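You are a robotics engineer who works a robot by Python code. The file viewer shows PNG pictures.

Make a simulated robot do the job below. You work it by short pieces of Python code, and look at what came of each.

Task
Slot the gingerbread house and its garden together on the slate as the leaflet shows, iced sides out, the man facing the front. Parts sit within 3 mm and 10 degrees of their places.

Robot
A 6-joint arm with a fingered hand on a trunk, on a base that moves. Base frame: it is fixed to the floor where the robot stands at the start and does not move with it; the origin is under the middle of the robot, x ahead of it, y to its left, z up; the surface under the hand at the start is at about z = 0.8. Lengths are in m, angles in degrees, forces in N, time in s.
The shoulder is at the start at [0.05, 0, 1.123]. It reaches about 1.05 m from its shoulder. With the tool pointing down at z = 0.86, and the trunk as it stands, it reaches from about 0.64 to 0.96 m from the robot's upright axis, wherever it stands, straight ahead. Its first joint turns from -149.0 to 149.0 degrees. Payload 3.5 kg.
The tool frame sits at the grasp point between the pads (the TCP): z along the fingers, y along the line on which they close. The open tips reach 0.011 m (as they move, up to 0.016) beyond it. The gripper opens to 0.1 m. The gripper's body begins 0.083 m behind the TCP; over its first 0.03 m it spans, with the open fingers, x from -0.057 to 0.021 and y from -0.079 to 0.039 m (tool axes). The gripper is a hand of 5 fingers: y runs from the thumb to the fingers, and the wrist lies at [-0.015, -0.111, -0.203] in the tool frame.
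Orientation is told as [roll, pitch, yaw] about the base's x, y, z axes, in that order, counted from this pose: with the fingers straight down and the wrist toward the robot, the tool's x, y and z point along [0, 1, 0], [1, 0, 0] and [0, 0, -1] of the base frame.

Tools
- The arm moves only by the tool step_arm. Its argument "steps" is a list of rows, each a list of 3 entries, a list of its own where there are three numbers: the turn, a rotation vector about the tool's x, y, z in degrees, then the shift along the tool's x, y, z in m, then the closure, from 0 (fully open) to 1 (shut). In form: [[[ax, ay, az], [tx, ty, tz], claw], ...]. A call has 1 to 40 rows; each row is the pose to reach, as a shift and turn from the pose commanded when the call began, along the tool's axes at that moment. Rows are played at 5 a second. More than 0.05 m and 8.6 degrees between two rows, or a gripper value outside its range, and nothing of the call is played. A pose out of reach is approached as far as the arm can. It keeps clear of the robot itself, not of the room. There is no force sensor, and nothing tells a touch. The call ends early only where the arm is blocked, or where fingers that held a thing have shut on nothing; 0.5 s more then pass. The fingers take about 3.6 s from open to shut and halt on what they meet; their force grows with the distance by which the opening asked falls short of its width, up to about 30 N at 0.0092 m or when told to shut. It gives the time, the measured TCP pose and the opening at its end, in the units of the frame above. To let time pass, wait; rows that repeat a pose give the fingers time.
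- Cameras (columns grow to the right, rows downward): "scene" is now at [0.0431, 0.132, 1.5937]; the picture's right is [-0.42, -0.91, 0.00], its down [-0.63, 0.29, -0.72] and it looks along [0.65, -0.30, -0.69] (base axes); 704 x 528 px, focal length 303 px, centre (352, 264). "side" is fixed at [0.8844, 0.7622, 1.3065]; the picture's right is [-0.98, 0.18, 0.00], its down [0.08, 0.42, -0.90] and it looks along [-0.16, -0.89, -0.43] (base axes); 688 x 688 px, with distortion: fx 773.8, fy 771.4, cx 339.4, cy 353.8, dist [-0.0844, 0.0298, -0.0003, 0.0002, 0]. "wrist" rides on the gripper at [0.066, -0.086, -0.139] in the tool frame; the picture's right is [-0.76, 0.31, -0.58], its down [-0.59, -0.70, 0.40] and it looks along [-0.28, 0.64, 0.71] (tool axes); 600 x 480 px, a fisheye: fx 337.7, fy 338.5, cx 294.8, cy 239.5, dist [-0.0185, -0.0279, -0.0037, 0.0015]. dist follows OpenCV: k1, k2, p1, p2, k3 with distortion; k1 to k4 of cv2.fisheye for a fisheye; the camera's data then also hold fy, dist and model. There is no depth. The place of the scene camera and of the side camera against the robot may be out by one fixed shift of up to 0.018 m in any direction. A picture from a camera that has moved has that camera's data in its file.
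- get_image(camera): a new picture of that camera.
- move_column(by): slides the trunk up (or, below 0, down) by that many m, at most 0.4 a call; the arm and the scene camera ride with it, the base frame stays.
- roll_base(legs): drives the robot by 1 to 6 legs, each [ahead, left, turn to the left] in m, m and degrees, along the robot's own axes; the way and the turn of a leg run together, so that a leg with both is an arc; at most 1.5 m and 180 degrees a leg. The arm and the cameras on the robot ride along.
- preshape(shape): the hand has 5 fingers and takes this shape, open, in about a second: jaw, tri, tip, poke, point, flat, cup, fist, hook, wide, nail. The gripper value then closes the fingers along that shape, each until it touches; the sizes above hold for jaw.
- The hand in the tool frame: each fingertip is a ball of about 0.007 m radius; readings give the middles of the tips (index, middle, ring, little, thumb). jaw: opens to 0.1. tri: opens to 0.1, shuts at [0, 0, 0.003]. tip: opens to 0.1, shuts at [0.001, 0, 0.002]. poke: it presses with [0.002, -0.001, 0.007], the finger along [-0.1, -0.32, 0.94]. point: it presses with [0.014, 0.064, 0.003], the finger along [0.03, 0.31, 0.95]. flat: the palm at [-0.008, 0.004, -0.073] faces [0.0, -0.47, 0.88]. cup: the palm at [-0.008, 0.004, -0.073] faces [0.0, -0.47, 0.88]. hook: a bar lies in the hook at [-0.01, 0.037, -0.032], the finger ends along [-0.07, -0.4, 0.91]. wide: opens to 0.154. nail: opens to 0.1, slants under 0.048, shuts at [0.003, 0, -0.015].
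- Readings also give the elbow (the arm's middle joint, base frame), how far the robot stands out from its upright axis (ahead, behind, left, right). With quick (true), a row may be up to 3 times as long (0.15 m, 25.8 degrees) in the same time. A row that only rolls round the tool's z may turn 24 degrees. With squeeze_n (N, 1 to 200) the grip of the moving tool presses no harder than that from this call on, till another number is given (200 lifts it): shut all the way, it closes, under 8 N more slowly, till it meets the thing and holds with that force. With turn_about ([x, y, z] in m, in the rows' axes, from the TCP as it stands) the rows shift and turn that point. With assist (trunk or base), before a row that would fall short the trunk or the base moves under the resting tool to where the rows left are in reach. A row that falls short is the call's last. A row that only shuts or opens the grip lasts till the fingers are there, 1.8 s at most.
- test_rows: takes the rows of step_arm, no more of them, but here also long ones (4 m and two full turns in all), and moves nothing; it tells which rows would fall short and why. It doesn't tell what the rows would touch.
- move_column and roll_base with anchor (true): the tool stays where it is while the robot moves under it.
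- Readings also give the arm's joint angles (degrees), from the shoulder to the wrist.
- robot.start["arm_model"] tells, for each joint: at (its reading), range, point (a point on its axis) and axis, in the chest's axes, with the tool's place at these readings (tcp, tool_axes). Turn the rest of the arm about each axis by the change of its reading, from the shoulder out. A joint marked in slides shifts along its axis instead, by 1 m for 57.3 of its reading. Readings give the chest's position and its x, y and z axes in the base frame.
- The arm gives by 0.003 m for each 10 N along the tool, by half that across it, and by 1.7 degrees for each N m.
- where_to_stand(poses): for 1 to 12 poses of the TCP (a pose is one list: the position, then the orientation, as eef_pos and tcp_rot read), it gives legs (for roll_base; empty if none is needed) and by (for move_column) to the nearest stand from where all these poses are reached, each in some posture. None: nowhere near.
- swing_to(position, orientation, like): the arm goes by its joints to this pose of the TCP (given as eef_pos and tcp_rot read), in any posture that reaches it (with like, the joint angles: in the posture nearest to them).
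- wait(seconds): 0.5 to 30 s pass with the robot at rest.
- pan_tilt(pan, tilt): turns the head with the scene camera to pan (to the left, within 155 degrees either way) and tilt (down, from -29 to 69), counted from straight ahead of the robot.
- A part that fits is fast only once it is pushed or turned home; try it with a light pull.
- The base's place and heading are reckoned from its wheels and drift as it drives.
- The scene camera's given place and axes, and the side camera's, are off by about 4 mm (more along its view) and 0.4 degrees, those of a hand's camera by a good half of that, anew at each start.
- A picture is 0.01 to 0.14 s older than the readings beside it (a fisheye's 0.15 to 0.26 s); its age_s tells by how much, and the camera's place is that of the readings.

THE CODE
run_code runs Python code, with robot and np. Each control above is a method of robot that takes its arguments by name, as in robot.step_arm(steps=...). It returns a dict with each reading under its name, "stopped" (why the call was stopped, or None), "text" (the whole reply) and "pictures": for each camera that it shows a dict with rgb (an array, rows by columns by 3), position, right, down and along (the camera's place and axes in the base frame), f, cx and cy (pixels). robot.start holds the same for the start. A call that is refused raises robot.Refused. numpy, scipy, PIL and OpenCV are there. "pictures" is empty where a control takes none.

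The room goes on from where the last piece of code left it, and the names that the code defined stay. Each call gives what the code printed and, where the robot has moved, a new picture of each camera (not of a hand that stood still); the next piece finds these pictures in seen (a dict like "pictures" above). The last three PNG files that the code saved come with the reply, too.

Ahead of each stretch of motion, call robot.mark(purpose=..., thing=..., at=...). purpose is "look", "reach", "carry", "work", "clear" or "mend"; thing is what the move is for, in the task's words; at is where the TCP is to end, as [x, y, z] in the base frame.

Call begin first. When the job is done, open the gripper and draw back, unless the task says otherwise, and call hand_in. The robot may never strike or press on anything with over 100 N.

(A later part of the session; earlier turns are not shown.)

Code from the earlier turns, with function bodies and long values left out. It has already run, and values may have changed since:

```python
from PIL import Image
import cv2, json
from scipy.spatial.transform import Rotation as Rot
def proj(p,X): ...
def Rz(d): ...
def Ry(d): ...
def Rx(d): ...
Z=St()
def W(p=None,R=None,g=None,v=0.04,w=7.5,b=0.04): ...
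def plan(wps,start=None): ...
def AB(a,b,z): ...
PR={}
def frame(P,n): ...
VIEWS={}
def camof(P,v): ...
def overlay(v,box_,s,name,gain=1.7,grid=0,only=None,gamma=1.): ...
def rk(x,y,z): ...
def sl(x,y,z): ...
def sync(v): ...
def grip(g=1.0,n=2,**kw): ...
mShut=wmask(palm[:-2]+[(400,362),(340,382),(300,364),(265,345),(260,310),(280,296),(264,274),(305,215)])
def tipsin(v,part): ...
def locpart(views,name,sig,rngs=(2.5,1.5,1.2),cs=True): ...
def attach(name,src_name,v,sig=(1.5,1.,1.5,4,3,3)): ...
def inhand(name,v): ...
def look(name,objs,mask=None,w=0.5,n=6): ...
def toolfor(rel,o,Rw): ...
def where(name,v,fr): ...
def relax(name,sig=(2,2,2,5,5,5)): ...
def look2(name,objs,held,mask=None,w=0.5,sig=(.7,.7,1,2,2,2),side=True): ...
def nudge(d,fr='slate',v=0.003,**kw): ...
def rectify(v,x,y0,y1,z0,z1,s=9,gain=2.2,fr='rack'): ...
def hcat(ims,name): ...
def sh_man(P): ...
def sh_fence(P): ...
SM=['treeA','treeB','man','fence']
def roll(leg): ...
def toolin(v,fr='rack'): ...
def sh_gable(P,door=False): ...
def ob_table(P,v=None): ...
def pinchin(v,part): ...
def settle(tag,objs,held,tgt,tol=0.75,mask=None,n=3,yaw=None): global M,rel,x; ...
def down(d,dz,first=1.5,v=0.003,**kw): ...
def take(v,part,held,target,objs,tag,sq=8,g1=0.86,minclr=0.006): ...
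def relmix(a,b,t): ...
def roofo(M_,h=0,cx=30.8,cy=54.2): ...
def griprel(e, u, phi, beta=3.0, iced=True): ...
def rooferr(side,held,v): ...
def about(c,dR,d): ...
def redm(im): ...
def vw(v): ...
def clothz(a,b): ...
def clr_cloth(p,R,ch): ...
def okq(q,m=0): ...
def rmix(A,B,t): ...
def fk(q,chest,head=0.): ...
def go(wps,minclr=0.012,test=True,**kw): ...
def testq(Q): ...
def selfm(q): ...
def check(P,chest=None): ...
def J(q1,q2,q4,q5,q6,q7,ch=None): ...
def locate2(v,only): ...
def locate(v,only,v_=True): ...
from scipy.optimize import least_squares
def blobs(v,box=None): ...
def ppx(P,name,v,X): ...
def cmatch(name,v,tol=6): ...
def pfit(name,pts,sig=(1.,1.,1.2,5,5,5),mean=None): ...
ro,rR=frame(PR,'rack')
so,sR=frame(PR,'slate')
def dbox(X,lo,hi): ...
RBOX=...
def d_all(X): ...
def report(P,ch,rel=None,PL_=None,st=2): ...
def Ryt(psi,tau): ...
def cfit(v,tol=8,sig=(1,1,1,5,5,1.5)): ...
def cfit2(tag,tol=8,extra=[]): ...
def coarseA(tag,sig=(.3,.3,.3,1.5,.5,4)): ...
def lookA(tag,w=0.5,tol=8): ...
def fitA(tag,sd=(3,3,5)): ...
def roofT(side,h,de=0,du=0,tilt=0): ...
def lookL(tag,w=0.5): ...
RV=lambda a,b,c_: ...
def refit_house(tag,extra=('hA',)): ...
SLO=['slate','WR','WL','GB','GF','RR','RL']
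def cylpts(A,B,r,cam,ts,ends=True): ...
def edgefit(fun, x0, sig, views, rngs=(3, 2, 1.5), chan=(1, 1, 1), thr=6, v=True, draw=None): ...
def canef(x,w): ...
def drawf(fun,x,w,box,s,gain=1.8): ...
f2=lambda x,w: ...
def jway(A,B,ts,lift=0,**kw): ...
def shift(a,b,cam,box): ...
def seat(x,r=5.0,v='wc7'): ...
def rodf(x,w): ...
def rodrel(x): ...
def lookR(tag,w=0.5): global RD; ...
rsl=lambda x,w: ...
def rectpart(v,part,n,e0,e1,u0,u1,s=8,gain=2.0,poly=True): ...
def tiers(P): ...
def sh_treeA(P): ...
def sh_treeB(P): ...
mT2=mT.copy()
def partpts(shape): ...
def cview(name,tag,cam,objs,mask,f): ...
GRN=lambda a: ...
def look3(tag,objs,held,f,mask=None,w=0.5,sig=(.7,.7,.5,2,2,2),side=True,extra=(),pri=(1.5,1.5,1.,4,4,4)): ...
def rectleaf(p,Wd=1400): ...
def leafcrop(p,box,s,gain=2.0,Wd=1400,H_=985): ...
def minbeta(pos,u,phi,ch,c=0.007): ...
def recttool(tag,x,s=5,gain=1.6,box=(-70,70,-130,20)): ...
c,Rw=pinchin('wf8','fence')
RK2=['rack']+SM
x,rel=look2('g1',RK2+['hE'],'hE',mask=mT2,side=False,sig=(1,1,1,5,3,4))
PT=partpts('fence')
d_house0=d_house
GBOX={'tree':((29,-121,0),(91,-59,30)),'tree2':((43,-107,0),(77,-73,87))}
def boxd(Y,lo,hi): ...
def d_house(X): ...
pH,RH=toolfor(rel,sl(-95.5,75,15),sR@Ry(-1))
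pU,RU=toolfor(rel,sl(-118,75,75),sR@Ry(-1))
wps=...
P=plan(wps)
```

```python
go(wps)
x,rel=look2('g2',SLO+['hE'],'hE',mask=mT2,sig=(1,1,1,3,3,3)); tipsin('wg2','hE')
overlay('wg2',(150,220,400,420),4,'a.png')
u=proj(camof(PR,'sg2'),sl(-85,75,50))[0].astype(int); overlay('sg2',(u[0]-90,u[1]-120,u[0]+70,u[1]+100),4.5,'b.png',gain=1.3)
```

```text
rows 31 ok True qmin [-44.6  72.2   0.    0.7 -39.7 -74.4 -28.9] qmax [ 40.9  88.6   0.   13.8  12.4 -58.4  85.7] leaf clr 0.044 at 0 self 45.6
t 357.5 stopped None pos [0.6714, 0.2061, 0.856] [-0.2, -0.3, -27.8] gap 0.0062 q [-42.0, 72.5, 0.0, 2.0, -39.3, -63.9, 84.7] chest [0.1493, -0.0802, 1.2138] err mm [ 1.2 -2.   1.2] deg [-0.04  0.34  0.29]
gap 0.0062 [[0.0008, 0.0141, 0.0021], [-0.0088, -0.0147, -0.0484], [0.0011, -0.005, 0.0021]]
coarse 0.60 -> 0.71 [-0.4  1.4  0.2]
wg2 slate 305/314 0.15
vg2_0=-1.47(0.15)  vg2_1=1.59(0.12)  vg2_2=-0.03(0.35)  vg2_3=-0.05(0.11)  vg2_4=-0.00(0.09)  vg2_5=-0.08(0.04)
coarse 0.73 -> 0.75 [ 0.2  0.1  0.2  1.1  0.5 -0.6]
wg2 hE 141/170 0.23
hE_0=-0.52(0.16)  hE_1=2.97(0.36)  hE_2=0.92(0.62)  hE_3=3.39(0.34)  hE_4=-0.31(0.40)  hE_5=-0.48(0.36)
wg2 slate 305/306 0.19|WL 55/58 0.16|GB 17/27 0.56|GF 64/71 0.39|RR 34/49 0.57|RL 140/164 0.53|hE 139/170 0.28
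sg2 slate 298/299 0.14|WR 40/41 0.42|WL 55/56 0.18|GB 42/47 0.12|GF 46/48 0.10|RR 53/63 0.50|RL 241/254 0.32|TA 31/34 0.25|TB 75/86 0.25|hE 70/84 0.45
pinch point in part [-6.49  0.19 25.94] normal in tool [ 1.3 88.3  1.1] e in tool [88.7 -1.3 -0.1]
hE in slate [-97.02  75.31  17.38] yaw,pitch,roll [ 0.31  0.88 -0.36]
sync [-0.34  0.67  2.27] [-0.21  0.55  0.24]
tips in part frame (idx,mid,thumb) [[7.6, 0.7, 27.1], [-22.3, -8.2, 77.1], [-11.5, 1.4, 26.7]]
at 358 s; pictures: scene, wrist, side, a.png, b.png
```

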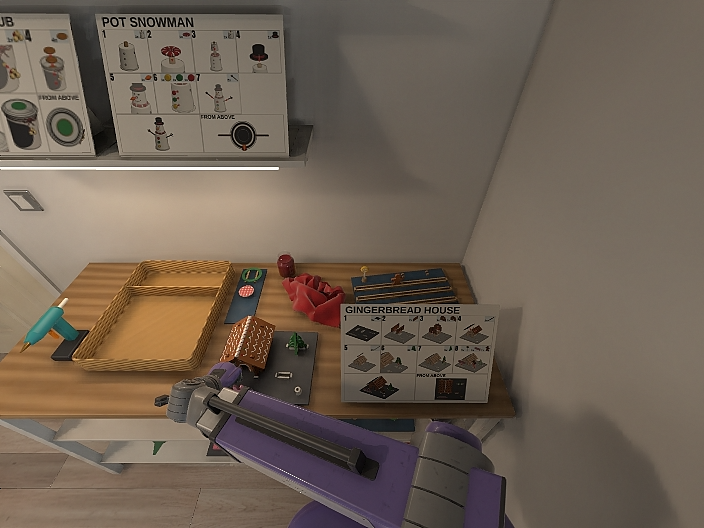

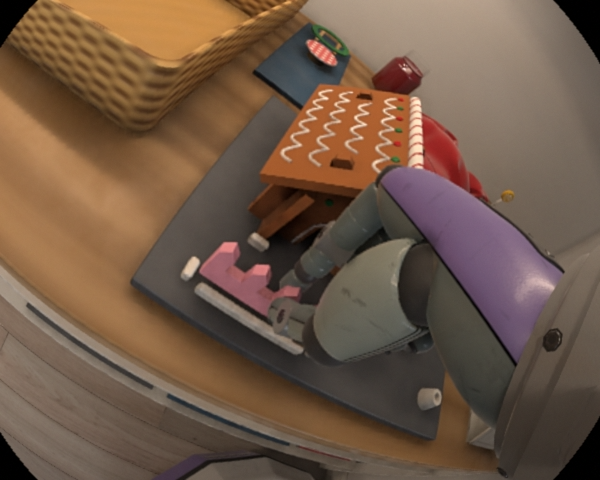

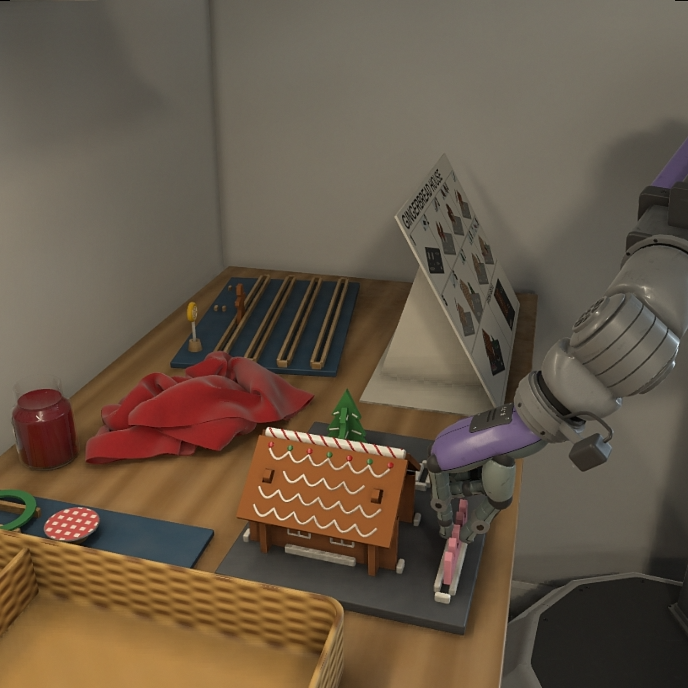

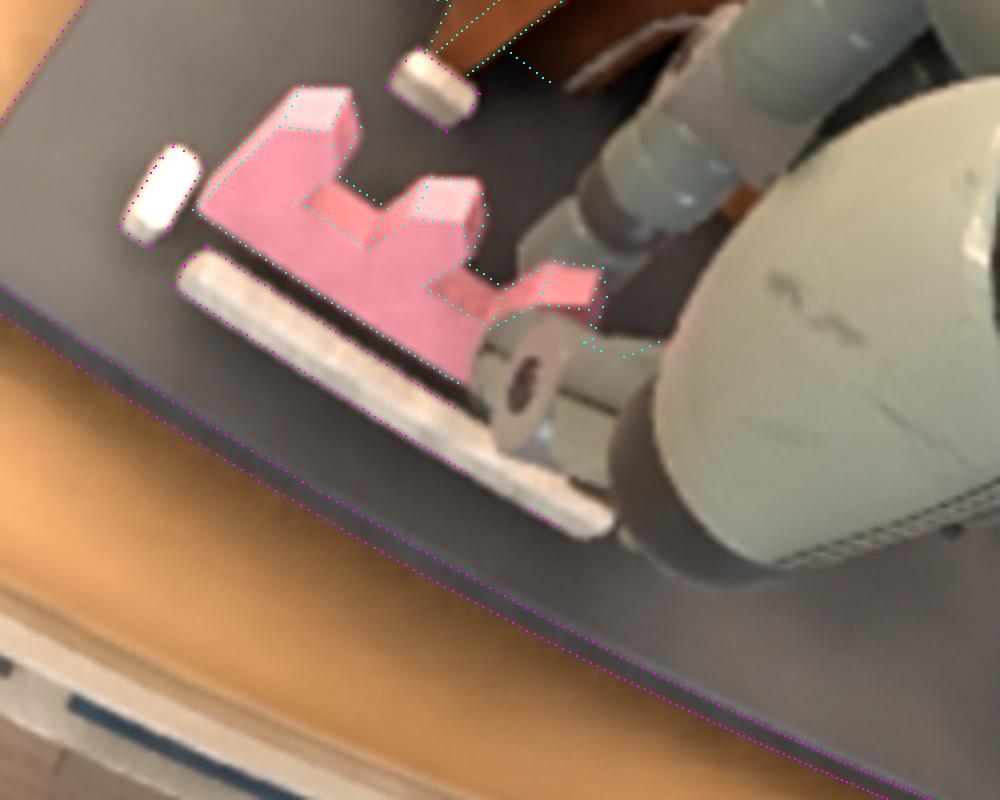

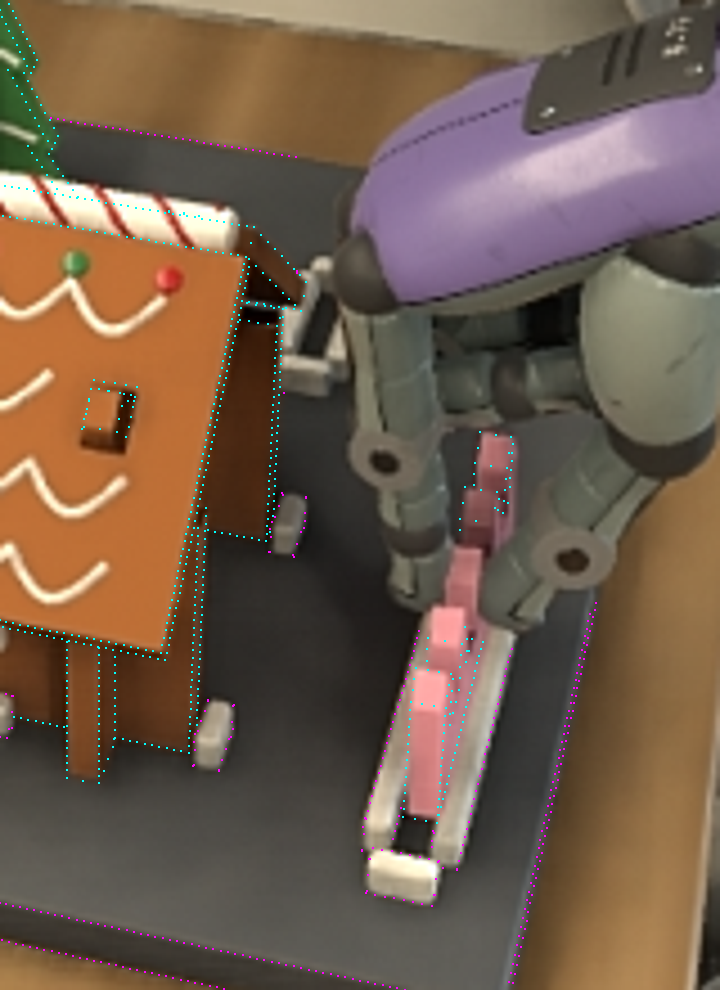

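```python
p,R=toolfor(rel,sl(-95.0,75.0,11),sR@Rz(0.1)@Ry(0.6)@Rx(-0.2))
go([W(p,R,v=0.002,w=1.0)])
x,rel=look2('g3',SLO+['hE'],'hE',mask=mT2,sig=(1,1,1,3,3,3))
overlay('wg3',(150,220,400,420),4,'a.png')
```

```text
rows 6 ok True qmin [-42.5  71.9   0.    2.2 -39.7 -64.5  84.7] qmax [-42.4  72.6   0.    2.3 -39.2 -63.9  85.5] leaf clr 0.276 at 5 self 55.5
t 359.5 stopped None pos [0.6734, 0.2049, 0.85] [0.2, -0.8, -28.5] gap 0.0108 q [-41.9, 71.6, 0.0, 2.1, -40.1, -63.2, 86.2] chest [0.1493, -0.0802, 1.2138] err mm [ 2.  -2.7 -0.6] deg [ 0.28 -0.53 -0.44]
gap 0.0108 [[0.0009, 0.0127, 0.0028], [-0.0088, -0.0147, -0.0484], [0.0013, -0.0046, 0.0032]]
coarse 0.45 -> 0.69 [-0.7  2.4 -0.3]
wg3 slate 301/302 0.15
vg3_0=-2.00(0.15)  vg3_1=2.35(0.11)  vg3_2=-0.01(0.34)  vg3_3=-0.03(0.11)  vg3_4=0.03(0.08)  vg3_5=0.02(0.04)
coarse 0.70 -> 0.74 [ 0.5 -0.2  0.6 -1.4 -0.2  0.8]
wg3 hE 140/171 0.30
hE_0=0.09(0.18)  hE_1=2.34(0.36)  hE_2=0.76(0.58)  hE_3=1.01(0.33)  hE_4=0.25(0.44)  hE_5=0.41(0.39)
wg3 slate 289/301 0.17|WL 57/62 0.16|GB 40/50 0.44|GF 62/71 0.34|RR 37/52 0.52|RL 148/170 0.48|hE 142/170 0.35
sg3 slate 289/289 0.15|WR 36/39 0.29|WL 51/56 0.19|GB 42/47 0.12|GF 46/48 0.10|RR 52/61 0.54|RL 242/254 0.32|TA 30/34 0.24|TB 76/86 0.25|hE 68/76 0.39
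pinch point in part [-5.8  -0.5  25.96] normal in tool [ 0.2 88.8 -1.2] e in tool [89.  -0.2 -0.9]
hE in slate [-94.71  76.25  10.98] yaw,pitch,roll [-1.31 -1.84  0.84]
sync [-0.03  0.28 -0.28] [ 0.1  -0.26 -0.34]
at 360 s; pictures: scene, wrist, side, a.png
```

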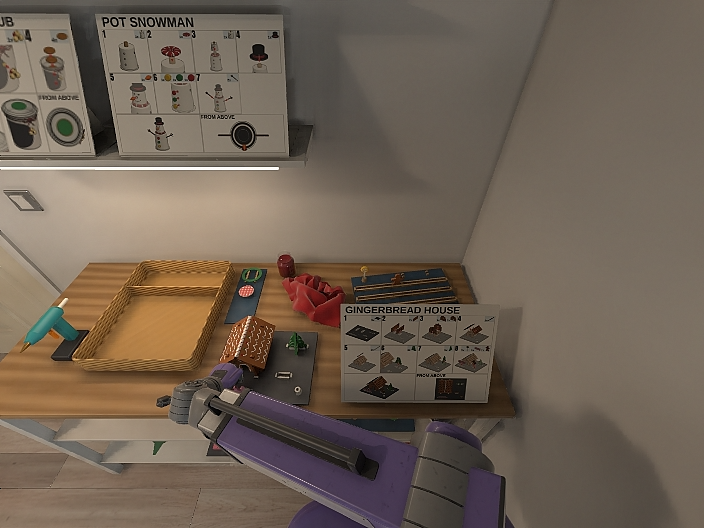

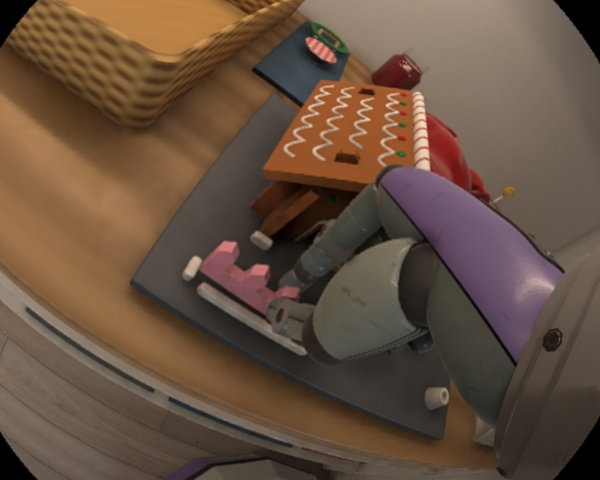

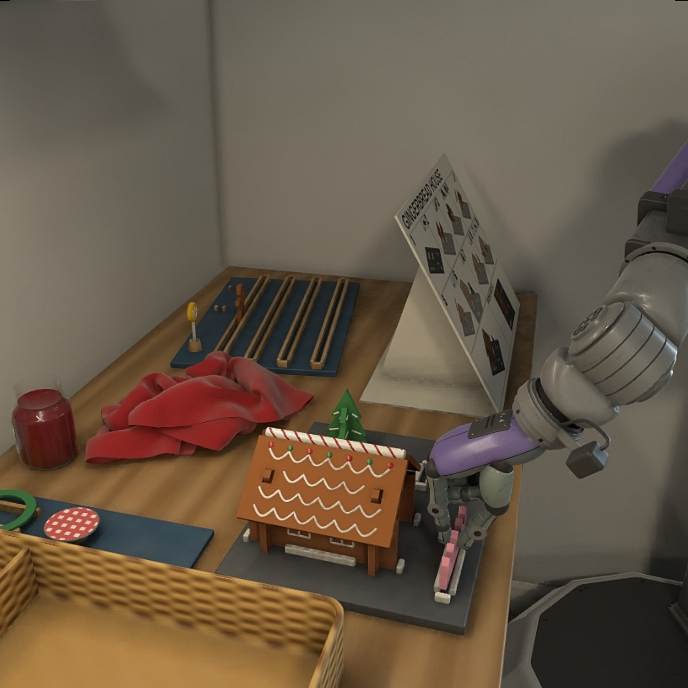

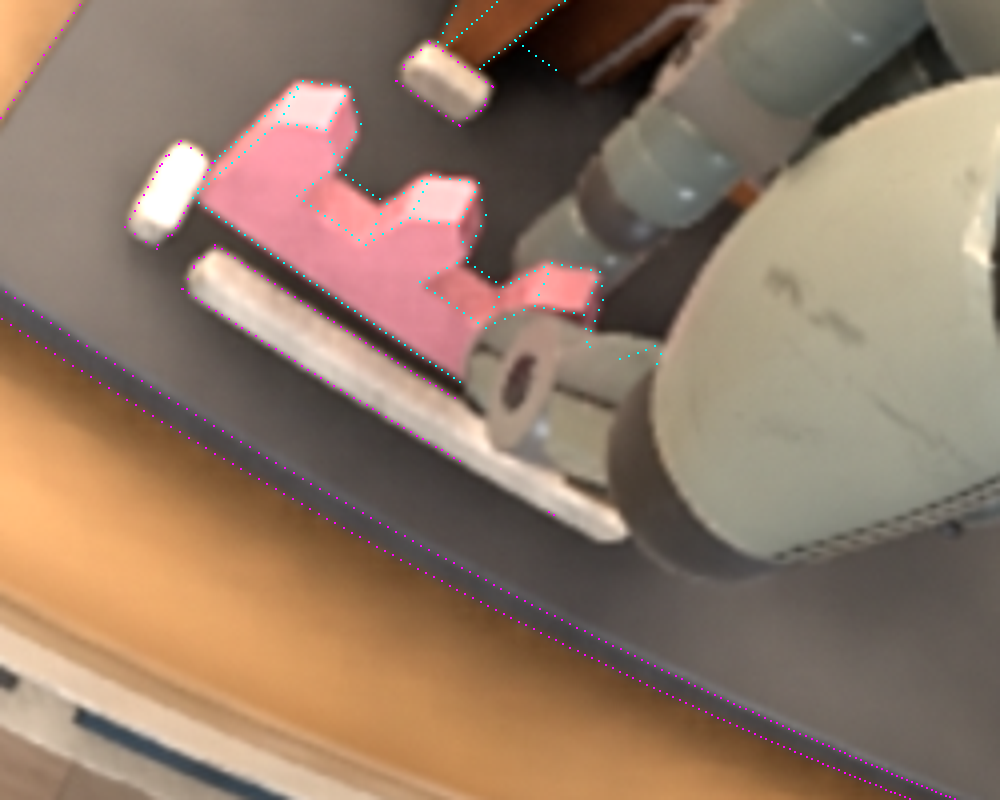

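```python
p,R=toolfor(rel,sl(-94.9,75.0,10.0),sR@Rz(-0.2)@Ry(-1.6)@Rx(0.4)); print(sR.T@(p-Z.p)*1000)
go([W(p,R,v=0.001,w=0.6,b=0.0005),W(p-[0,0,0.0015],v=0.001)])
x,rel=look2('g4',SLO+['hE'],'hE',mask=mT2,sig=(1,1,1,3,3,3))
overlay('wg4',(150,220,400,420),4,'a.png')
```

```text
[-0.0527 -1.1567 -0.9432]
rows 6 ok True qmin [-42.5  71.6   0.    2.2 -39.9 -63.9  84.8] qmax [-42.3  71.8   0.    2.3 -39.7 -63.3  86. ] leaf clr 0.275 at 5 self 56.1
t 361.3 stopped None pos [0.6726, 0.204, 0.8492] [-0.4, -0.9, -27.4] gap 0.0103 q [-41.9, 71.4, 0.0, 2.0, -40.2, -62.8, 85.2] chest [0.1493, -0.0802, 1.2138] err mm [ 1.8 -2.9  1.3] deg [-0.11 -0.5  -0.11]
gap 0.0103 [[0.0009, 0.0127, 0.0028], [-0.0088, -0.0147, -0.0484], [0.0013, -0.0046, 0.0032]]
coarse 0.50 -> 0.70 [-0.4  2.2 -0.1]
wg4 slate 305/309 0.13
vg4_0=-1.39(0.15)  vg4_1=2.06(0.11)  vg4_2=-0.33(0.33)  vg4_3=-0.01(0.10)  vg4_4=-0.01(0.08)  vg4_5=-0.02(0.04)
coarse 0.74 -> 0.75 [ 0.1  0.5 -0.1  0.1 -0.3 -0.8]
wg4 hE 141/170 0.31
hE_0=0.15(0.16)  hE_1=2.63(0.35)  hE_2=0.89(0.56)  hE_3=0.62(0.33)  hE_4=0.22(0.36)  hE_5=0.47(0.37)
wg4 slate 304/309 0.18|WL 60/62 0.16|GB 34/50 0.41|GF 64/73 0.46|RR 43/51 0.45|RL 149/169 0.48|hE 140/172 0.27
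sg4 slate 290/290 0.15|WR 39/41 0.33|WL 51/56 0.18|GB 44/47 0.14|GF 46/48 0.10|RR 51/61 0.54|RL 242/254 0.33|TA 31/34 0.28|TB 75/86 0.25|hE 68/77 0.46
pinch point in part [-6.26 -0.44 26.35] normal in tool [ 0.2 88.4 -1.6] e in tool [89.2 -0.2 -0.8]
hE in slate [-94.32  74.41   9.14] yaw,pitch,roll [-0.24 -2.21  0.14]
sync [-0.35 -0.28  0.94] [-0.2  -0.16 -0.06]
at 362 s; pictures: scene, wrist, side, a.png
```

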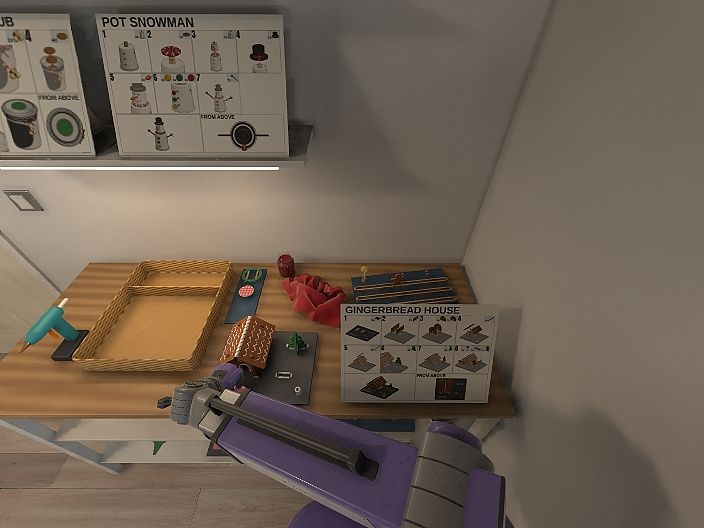

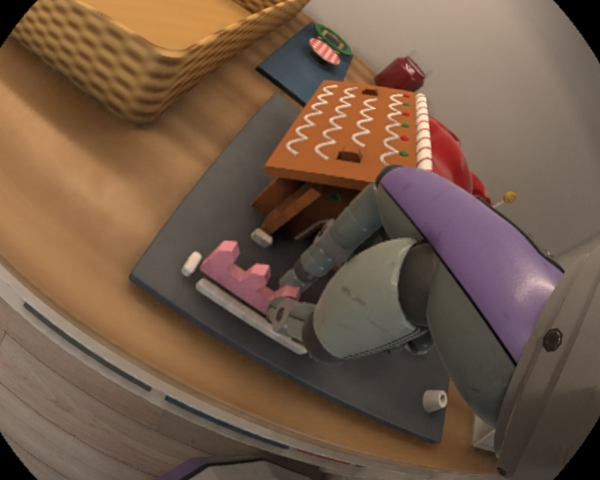

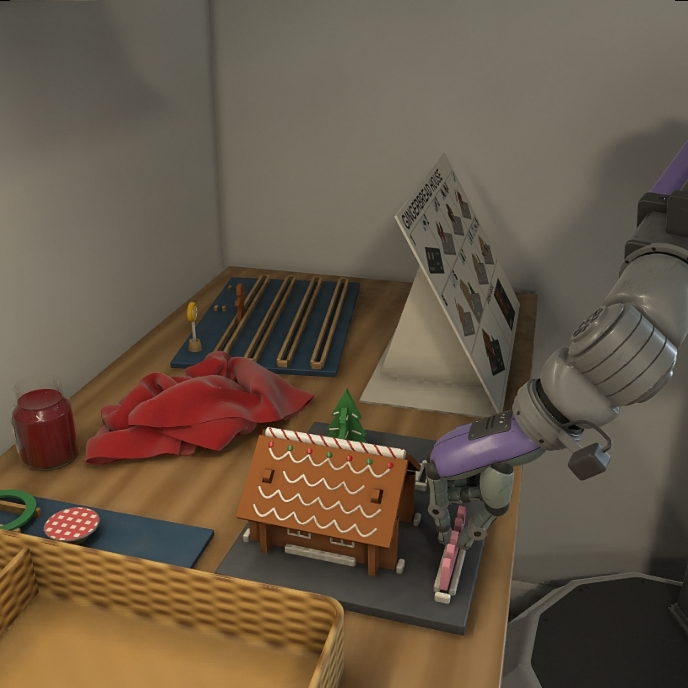

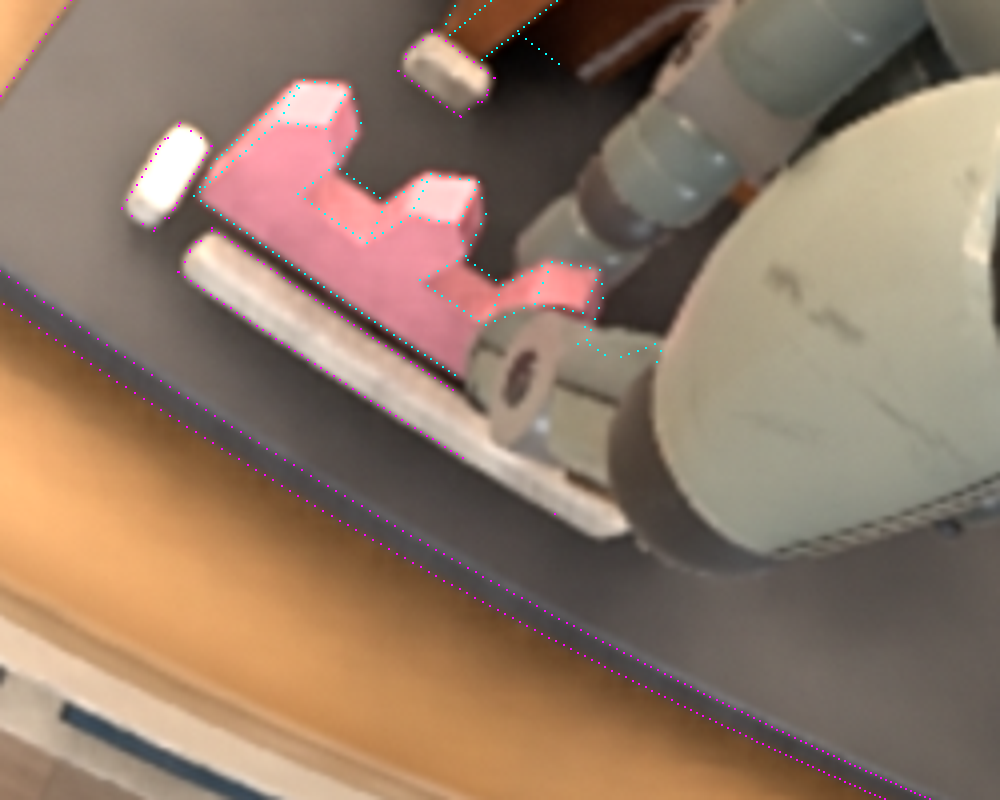

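```python
down([-0.4,0.55],4.8,first=0.6,v=0.0015)
x,rel=look2('g5',SLO+['hE'],'hE',mask=mT2,sig=(1,1,1,3,3,3))
e=Rot.from_matrix(x[1]).as_euler('ZYX',degrees=True)
tag='g5'
if abs(e[2])<1.0 and x[0][2]<5.6:
    nudge([0,0,-x[0][2]-0.2],v=0.002); tag='g6'
    x,rel=look2('g6',SLO+['hE'],'hE',mask=mT2,sig=(1,1,1,3,3,3))
overlay('w'+tag,(150,220,400,420),4,'a.png')
overlay('s'+tag,(410,480,510,615),7,'b.png',gain=1.3)
```

```text
rows 6 ok True qmin [-42.5  71.1   0.    2.2 -40.1 -63.5  85. ] qmax [-42.5  71.6   0.    2.3 -39.9 -63.2  85.4] leaf clr 0.275 at 5 self 56.5
t 363.3 stopped None pos [0.6736, 0.2055, 0.8419] [-0.4, -0.9, -27.4] gap 0.0103 q [-41.9, 70.9, 0.0, 2.2, -40.4, -62.5, 85.5] chest [0.1493, -0.0802, 1.2138] err mm [ 3.3 -1.8 -2.1] deg [ 0.08 -0.34 -0.05]
gap 0.0103 [[0.0009, 0.0127, 0.0028], [-0.0088, -0.0147, -0.0484], [0.0013, -0.0046, 0.0032]]
coarse 0.58 -> 0.70 [-0.1  1.5 -0. ]
wg5 slate 294/299 0.15
vg5_0=-1.28(0.15)  vg5_1=1.64(0.10)  vg5_2=-0.14(0.34)  vg5_3=-0.04(0.11)  vg5_4=-0.00(0.08)  vg5_5=-0.03(0.04)
coarse 0.69 -> 0.74 [-0.  -0.   0.1  1.6 -0.5 -1. ]
wg5 hE 120/144 0.28
hE_0=0.18(0.19)  hE_1=2.50(0.38)  hE_2=0.84(0.64)  hE_3=4.11(0.65)  hE_4=-0.35(0.56)  hE_5=-0.66(0.48)
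wg5 slate 295/302 0.19|WL 62/66 0.19|GB 9/17 0.57|GF 63/72 0.35|RR 42/55 0.41|RL 143/169 0.52|hE 116/143 0.33
sg5 slate 277/277 0.16|WR 35/35 0.41|WL 49/56 0.17|GB 43/47 0.12|GF 46/48 0.10|RR 48/58 0.52|RL 243/254 0.33|TA 32/34 0.25|TB 76/86 0.25|hE 67/74 0.51
pinch point in part [-6.48 -0.26 26.81] normal in tool [ 0.9 88.5  1.2] e in tool [89.1 -0.9 -0. ]
hE in slate [-94.93  75.66   3.18] yaw,pitch,roll [ 0.41  0.51 -0.67]
sync [ 1.28  0.69 -0.38] [-0.05 -0.03 -0.  ]
rows 4 ok True qmin [-42.5  70.8   0.    2.4 -40.3 -63.2  85.4] qmax [-42.5  71.1   0.    2.5 -40.2 -62.9  85.6] leaf clr 0.274 at 3 self 56.8
t 364.6 stopped None pos [0.6734, 0.2045, 0.8404] [-0.4, -0.9, -27.4] gap 0.0103 q [-42.0, 70.6, 0.0, 2.2, -40.5, -62.3, 85.8] chest [0.1493, -0.0802, 1.2138] err mm [ 1.8 -3.5  0.1] deg [ 0.13 -0.31 -0.05]
gap 0.0103 [[0.0009, 0.0127, 0.0028], [-0.0088, -0.0147, -0.0484], [0.0013, -0.0046, 0.0032]]
coarse 0.45 -> 0.68 [-0.4  2.3 -0.1]
wg6 slate 305/311 0.17
vg6_0=-1.36(0.15)  vg6_1=2.41(0.10)  vg6_2=-0.29(0.34)  vg6_3=-0.03(0.11)  vg6_4=-0.02(0.08)  vg6_5=-0.00(0.04)
coarse 0.71 -> 0.72 [ 0.1  0.  -0.2 -0.1  1.2 -0.4]
wg6 hE 123/141 0.33
hE_0=0.27(0.20)  hE_1=2.31(0.39)  hE_2=0.63(0.66)  hE_3=3.98(0.66)  hE_4=0.51(0.60)  hE_5=-0.59(0.52)
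wg6 slate 307/312 0.19|WL 59/67 0.22|GB 11/16 0.73|GF 61/71 0.28|RR 39/55 0.57|RL 137/170 0.62|hE 119/140 0.35
sg6 slate 276/276 0.16|WR 37/39 0.40|WL 50/56 0.17|GB 42/47 0.13|GF 46/48 0.11|RR 48/58 0.49|RL 244/254 0.33|TA 31/34 0.22|TB 76/86 0.27|hE 57/61 0.24
pinch point in part [-6.03 -0.36 26.2 ] normal in tool [ 0.2 88.6  1.4] e in tool [89.7 -0.2 -0.2]
hE in slate [-95.6   75.5    0.51] yaw,pitch,roll [-0.26  0.62 -0.47]
sync [-0.3  -0.18  0.11] [ 0.   -0.09  0.01]
at 365 s; pictures: scene, wrist, side, a.png, b.png
```

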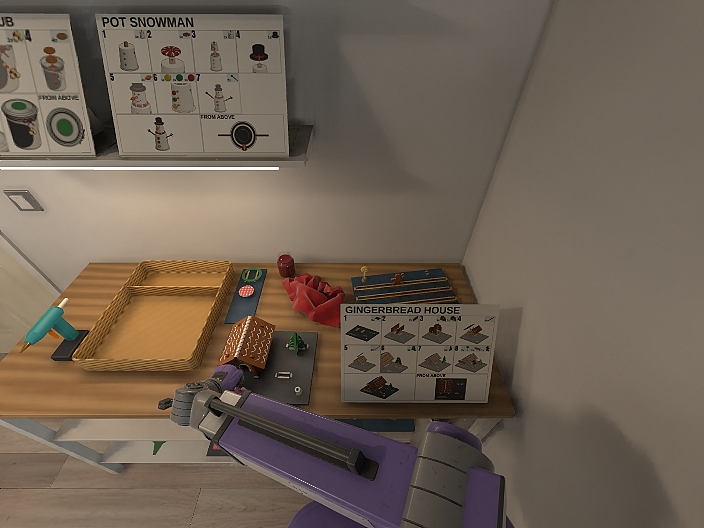

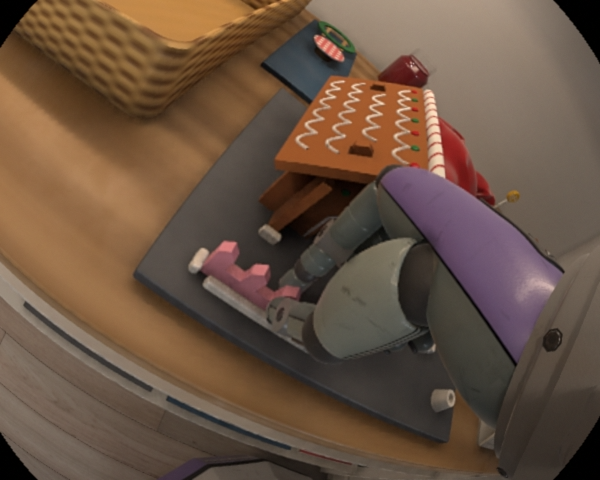

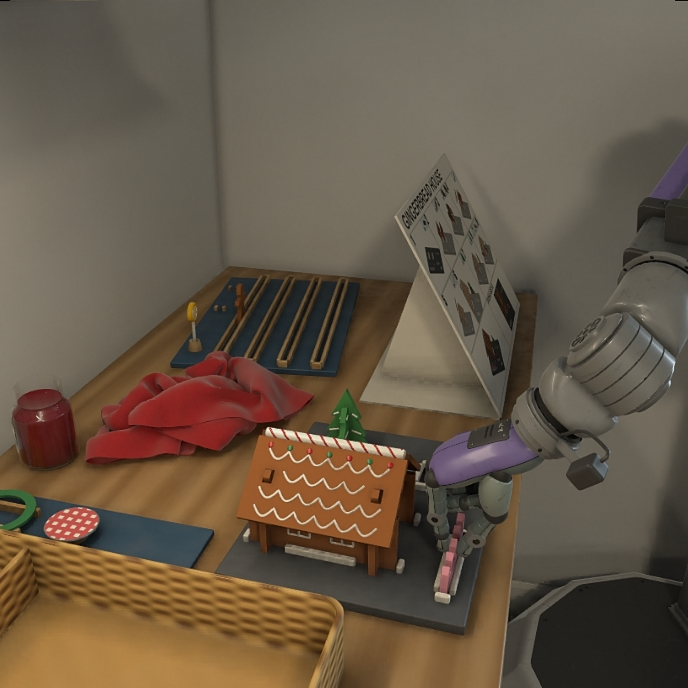

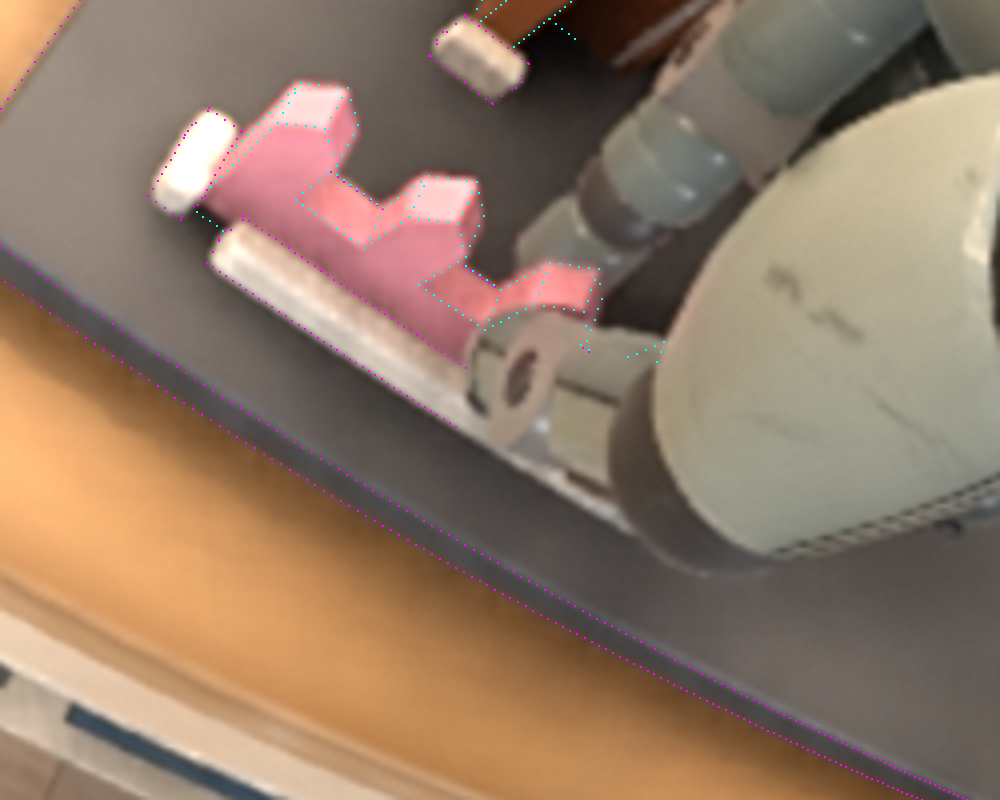

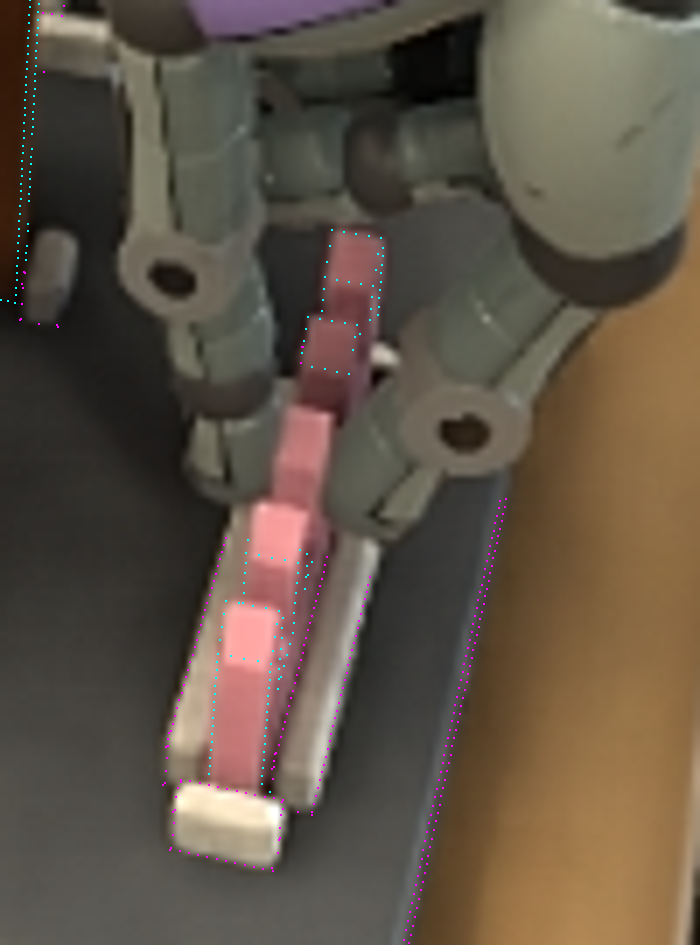

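```python
def ring(c,R,r,th): d=np.outer(np.cos(th),R[:,1])+np.outer(np.sin(th),R[:,2]); return c+r*d,d
def lolpts(c,R,rh,ht,rs,w,t0,t1):
    cam=camof(PR,w); C=cam['position']*1000; th=np.radians(np.arange(-66,247,12.)); X,d=ring(c,R,rh,th); near=np.sign(R[:,0]@(C-c))
    s=np.where(((C-X)*d).sum(1)>0,-near,near); X=X+np.outer(s*ht,R[:,0])
    S,Dn=cylpts(c-R[:,2]*t0,c-R[:,2]*t1,rs,cam,np.linspace(0,1,10),ends=False)
    return (X,d),(S,Dn)
def lolR(x): return Rz(x[3])@Ry(x[4])@Rx(x[5])
def f_head(x,w): o,R=frame(PR,'rack'); return lolpts(o+R@x[:3],R@lolR(x),x[6],x[7],2,w,25,44)[0]
def f_lol(x,w):
    o,R=frame(PR,'rack'); a,b=lolpts(o+R@x[:3],R@lolR(x),x[6],x[7],x[8],w,30 if w[0]=='w' else 18,43); return np.r_[a[0],b[0]],np.r_[a[1],b[1]]
LV=['wd8','we1','we8','we9','wf1','wg1','wk','sf1']
x0=[101,140,62,0,3,0,14,3.5,2]
xl=edgefit(f_head,x0,[3,3,3,10,5,.1,2,1,.1],LV,rngs=(4,3,2,1.5),chan=(1,1,-2))
xl=edgefit(f_lol,xl,[1,1,1,5,4,4,.3,.3,1],LV,rngs=(2.5,2,1.5),chan=(1,1,1))
ims=[]
for w in LV:
    u=proj(camof(PR,w),rk(101,140,45))[0].astype(int); ims.append(drawf(f_lol,xl,w,(u[0]-50,u[1]-50,u[0]+50,u[1]+50),4.5,1.5))
hcat(ims[:4],'a.png'); hcat(ims[4:],'b.png')
```

```text
edgefit [ 98.34 140.53  63.58  -1.91   1.68   0.01  14.15   3.6    2.  ] sd [0.26 0.1  0.24 1.61 2.56 0.1  0.12 0.54 0.1 ] [('wd8', 19), ('we1', 18), ('we8', 11), ('we9', 10), ('wf1', 17), ('wg1', 4), ('wk', 20), ('sf1', 15)] med px 0.29
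edgefit [100.27 140.53  63.05   4.59   1.1    1.17  14.39   2.55   1.74] sd [0.22 0.12 0.24 1.88 0.39 0.22 0.14 0.28 0.06] [('wd8', 29), ('we1', 36), ('we8', 33), ('we9', 27), ('wf1', 34), ('wg1', 13), ('wk', 9), ('sf1', 45)] med px 0.26
at 365 s; pictures: a.png, b.png
```

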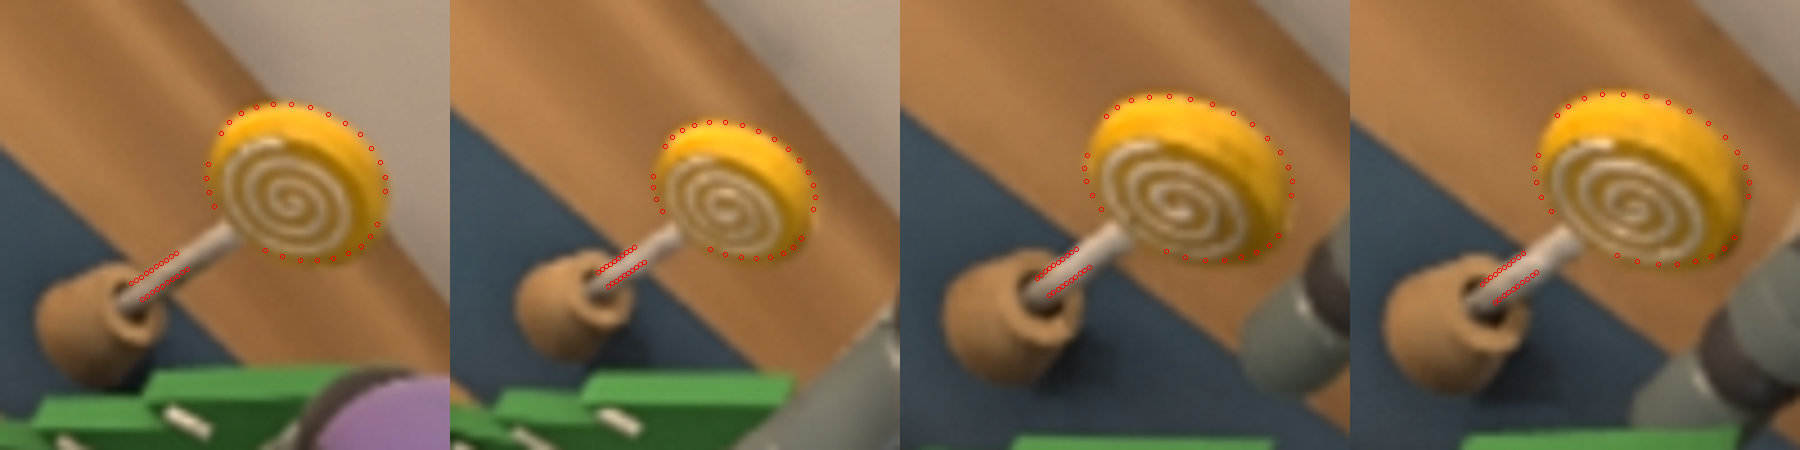

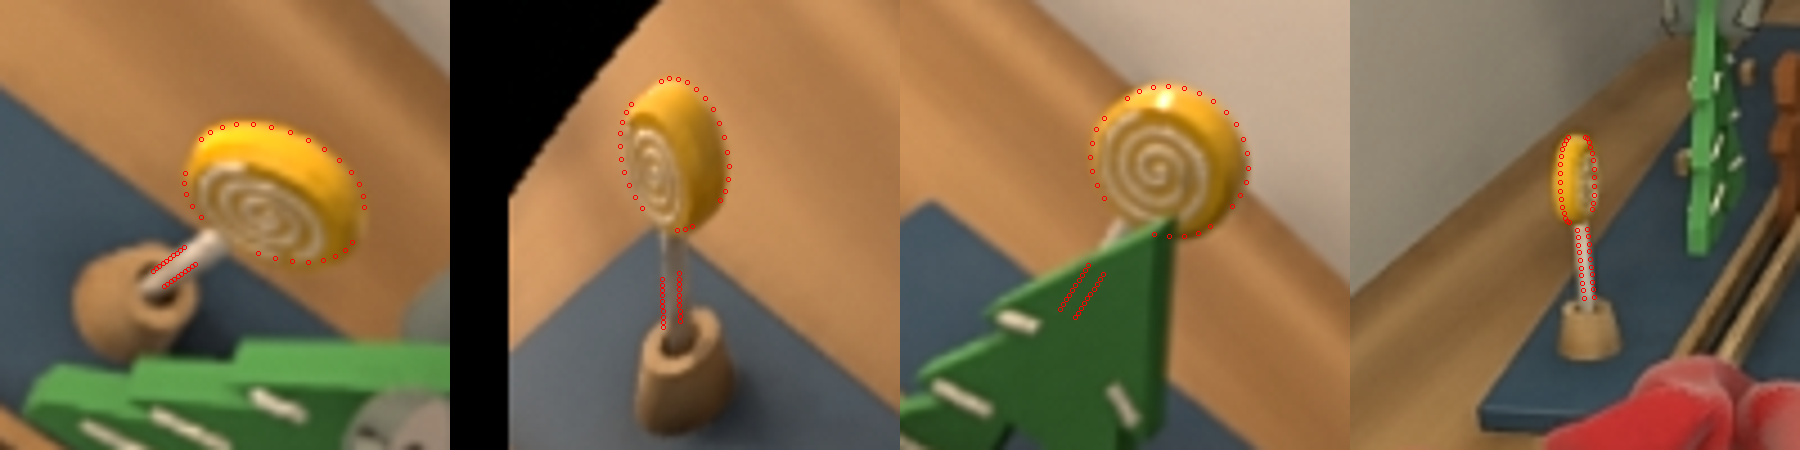

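```python
def efit(groups,x0,sig,rngs=(3,2,1.5),v=True,start=None):
    # groups: (view, fun(x,view)->pts,dirs, chan, thr, mask)
    x0=np.array(x0,float); x=x0.copy() if start is None else np.array(start,float); sig=np.array(sig,float)
    for rng in rngs:
        D=[]
        for w,fun,chan,thr,m in groups:
            c=camof(PR,w); X,Dn=fun(x,w); u=proj(c,X/1000); n=proj(c,(X+Dn*.1)/1000)-u; n/=np.linalg.norm(n,axis=1)[:,None]
            s=np.arange(-rng-1,rng+1.01,.125); Q=(u[:,None]+n[:,None]*s[None,:,None]).astype(np.float32); im=VIEWS[w]['im']
            I=cv2.remap((im@np.array(chan,np.float32)/np.abs(chan).sum()).astype(np.float32),Q[...,0],Q[...,1],cv2.INTER_CUBIC)
            G=I[:,:-16]-I[:,16:]; k=G.argmax(1); ok=(G.max(1)>thr)&(k>0)&(k<G.shape[1]-1)
            ui=np.round(u).astype(int); ins=(ui[:,0]>2)&(ui[:,1]>2)&(ui[:,0]<im.shape[1]-3)&(ui[:,1]<im.shape[0]-3); ok&=ins
            if m is not None: ok[ins]&=np.asarray(m)[ui[ins,1],ui[ins,0]]>0
            D.append((w,fun,c,u+n*s[8:-8][k][:,None],n,ok))
        f=lambda y: np.r_[np.concatenate([((proj(c,fun(y,w)[0]/1000)-m)*n).sum(1)[ok]/0.5 for w,fun,c,m,n,ok in D]),(y-x0)/sig]
        S=least_squares(f,x,loss='soft_l1',f_scale=1.0); x=S.x
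    if v: print('efit',np.round(x,2).tolist(),'sd',np.round(np.sqrt(np.diag(np.linalg.inv(S.jac.T@S.jac+1e-9*np.eye(len(x))))),2).tolist(),[(d[0],int(d[5].sum())) for d in D],'med px',round(np.median(np.abs(S.fun[:-len(x)]))*.5,2))
    return x
def discsil(c,R,rh,ht,w,rho=2.0,n=36,cut=28):
    C=camof(PR,w)['position']*1000; v=(c-C)/np.linalg.norm(c-C); a=R[:,0]; up=R[:,2]-v*(R[:,2]@v); up/=np.linalg.norm(up); rt=np.cross(up,v)
    th=np.radians(np.linspace(-180+cut,180-cut,n)); D=np.outer(np.cos(th),up)+np.outer(np.sin(th),rt); D=D-v*(10/np.linalg.norm(c-C)); D/=np.linalg.norm(D,axis=1)[:,None]
    da=D@a; Pp=D-np.outer(da,a); Pp/=np.linalg.norm(Pp,axis=1)[:,None]
    return c+(rh-rho)*Pp+np.outer(np.tanh(da*12)*(ht-rho),a)+rho*D,D
def stick(c,R,rs,w,t0,t1,n=10): return cylpts(c-R[:,2]*t0,c-R[:,2]*t1,rs,camof(PR,w),np.linspace(0,1,n),ends=False)
def f_head(x,w): o,R=frame(PR,'rack'); return discsil(o+R@x[:3],R@lolR(x),x[6],x[7],w)
def f_stick(x,w): o,R=frame(PR,'rack'); return stick(o+R@x[:3],R@lolR(x),x[8],w,28 if w[0]=='w' else 18,43)
YC=(0.35,0.35,-1.3)
gs=[(w,f_head,YC,2,None) for w in LV]+[(w,f_stick,(0,.5,1),5,None) for w in LV if w not in('wk','wg1')]
xl=efit(gs,[101,140.5,63,0,3,0,15,4,2],[3,3,3,10,5,5,2,1,1],rngs=(3,2.5,2,1.5))
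f_lol=lambda x,w:(np.r_[f_head(x,w)[0],f_stick(x,w)[0]],None)
ims=[]
for w in LV:
    u=proj(camof(PR,w),rk(101,140,45))[0].astype(int); ims.append(drawf(f_lol,xl,w,(u[0]-50,u[1]-50,u[0]+50,u[1]+50),4.5,1.5))
hcat(ims[:4],'t1.png'); hcat(ims[4:],'t2.png'); a,b=Image.open('t1.png'),Image.open('t2.png'); o_=Image.new('RGB',(a.width,2*a.height)); o_.paste(a,(0,0)); o_.paste(b,(0,a.height)); o_.save('a.png')
o,R=frame(PR,'slate'); L=[]
for v in VIEWS:
    if v[0]=='w' and 'slate' in VIEWS[v]['objs'] and v[-1]!='g':
        c=camof(PR,v); cp=R.T@(c['position']*1000-o); d=cp-[-85,-115,17]; uv=proj(c,sl(-85,-115,17))[0]
        if 20<uv[0]<580 and 20<uv[1]<460 and mShut[int(uv[1]),int(uv[0])]: L.append((round(np.linalg.norm(d)),v,np.round(cp).tolist(),np.round(uv).astype(int)))
L.sort(key=lambda l:l[0]); print([l[:3] for l in L[:20]])
```

```text
efit [100.01, 139.99, 62.3, 0.08, 0.44, 1.67, 14.45, 3.78, 1.77] sd [0.12, 0.06, 0.14, 0.53, 0.45, 0.22, 0.06, 0.12, 0.05] [('wd8', 35), ('we1', 36), ('we8', 35), ('we9', 36), ('wf1', 35), ('wg1', 32), ('wk', 27), ('sf1', 30), ('wd8', 20), ('we1', 20), ('we8', 19), ('we9', 18), ('wf1', 19), ('sf1', 20)] med px 0.36
[(269, 'wy', [55.0, -11.0, 222.0]), (270, 'wx', [55.0, -10.0, 222.0]), (272, 'wc7', [-179.0, 42.0, 218.0]), (297, 'ww', [53.0, -11.0, 258.0]), (308, 'wa3', [-39.0, 84.0, 248.0]), (309, 'wa6', [-38.0, 101.0, 233.0]), (310, 'wa2', [-39.0, 77.0, 256.0]), (311, 'wa4', [-39.0, 92.0, 244.0]), (311, 'wa5', [-39.0, 102.0, 235.0]), (313, 'wf5', [128.0, -9.0, 220.0]), (315, 'wf6', [128.0, -9.0, 223.0]), (316, 'wg6', [-188.0, 144.0, 166.0]), (317, 'wv', [54.0, -15.0, 283.0]), (318, 'wg5', [-188.0, 144.0, 170.0]), (319, 'wg4', [-188.0, 143.0, 175.0]), (321, 'wg3', [-187.0, 144.0, 177.0]), (325, 'wg2', [-188.0, 145.0, 184.0]), (328, 'wu',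 [58.0, -12.0, 293.0]), (329, 'wf4', [128.0, -10.0, 245.0]), (373, 'wb6', [51.0, 48.0, 324.0])]
at 365 s; pictures: t1.png, t2.png, a.png
```

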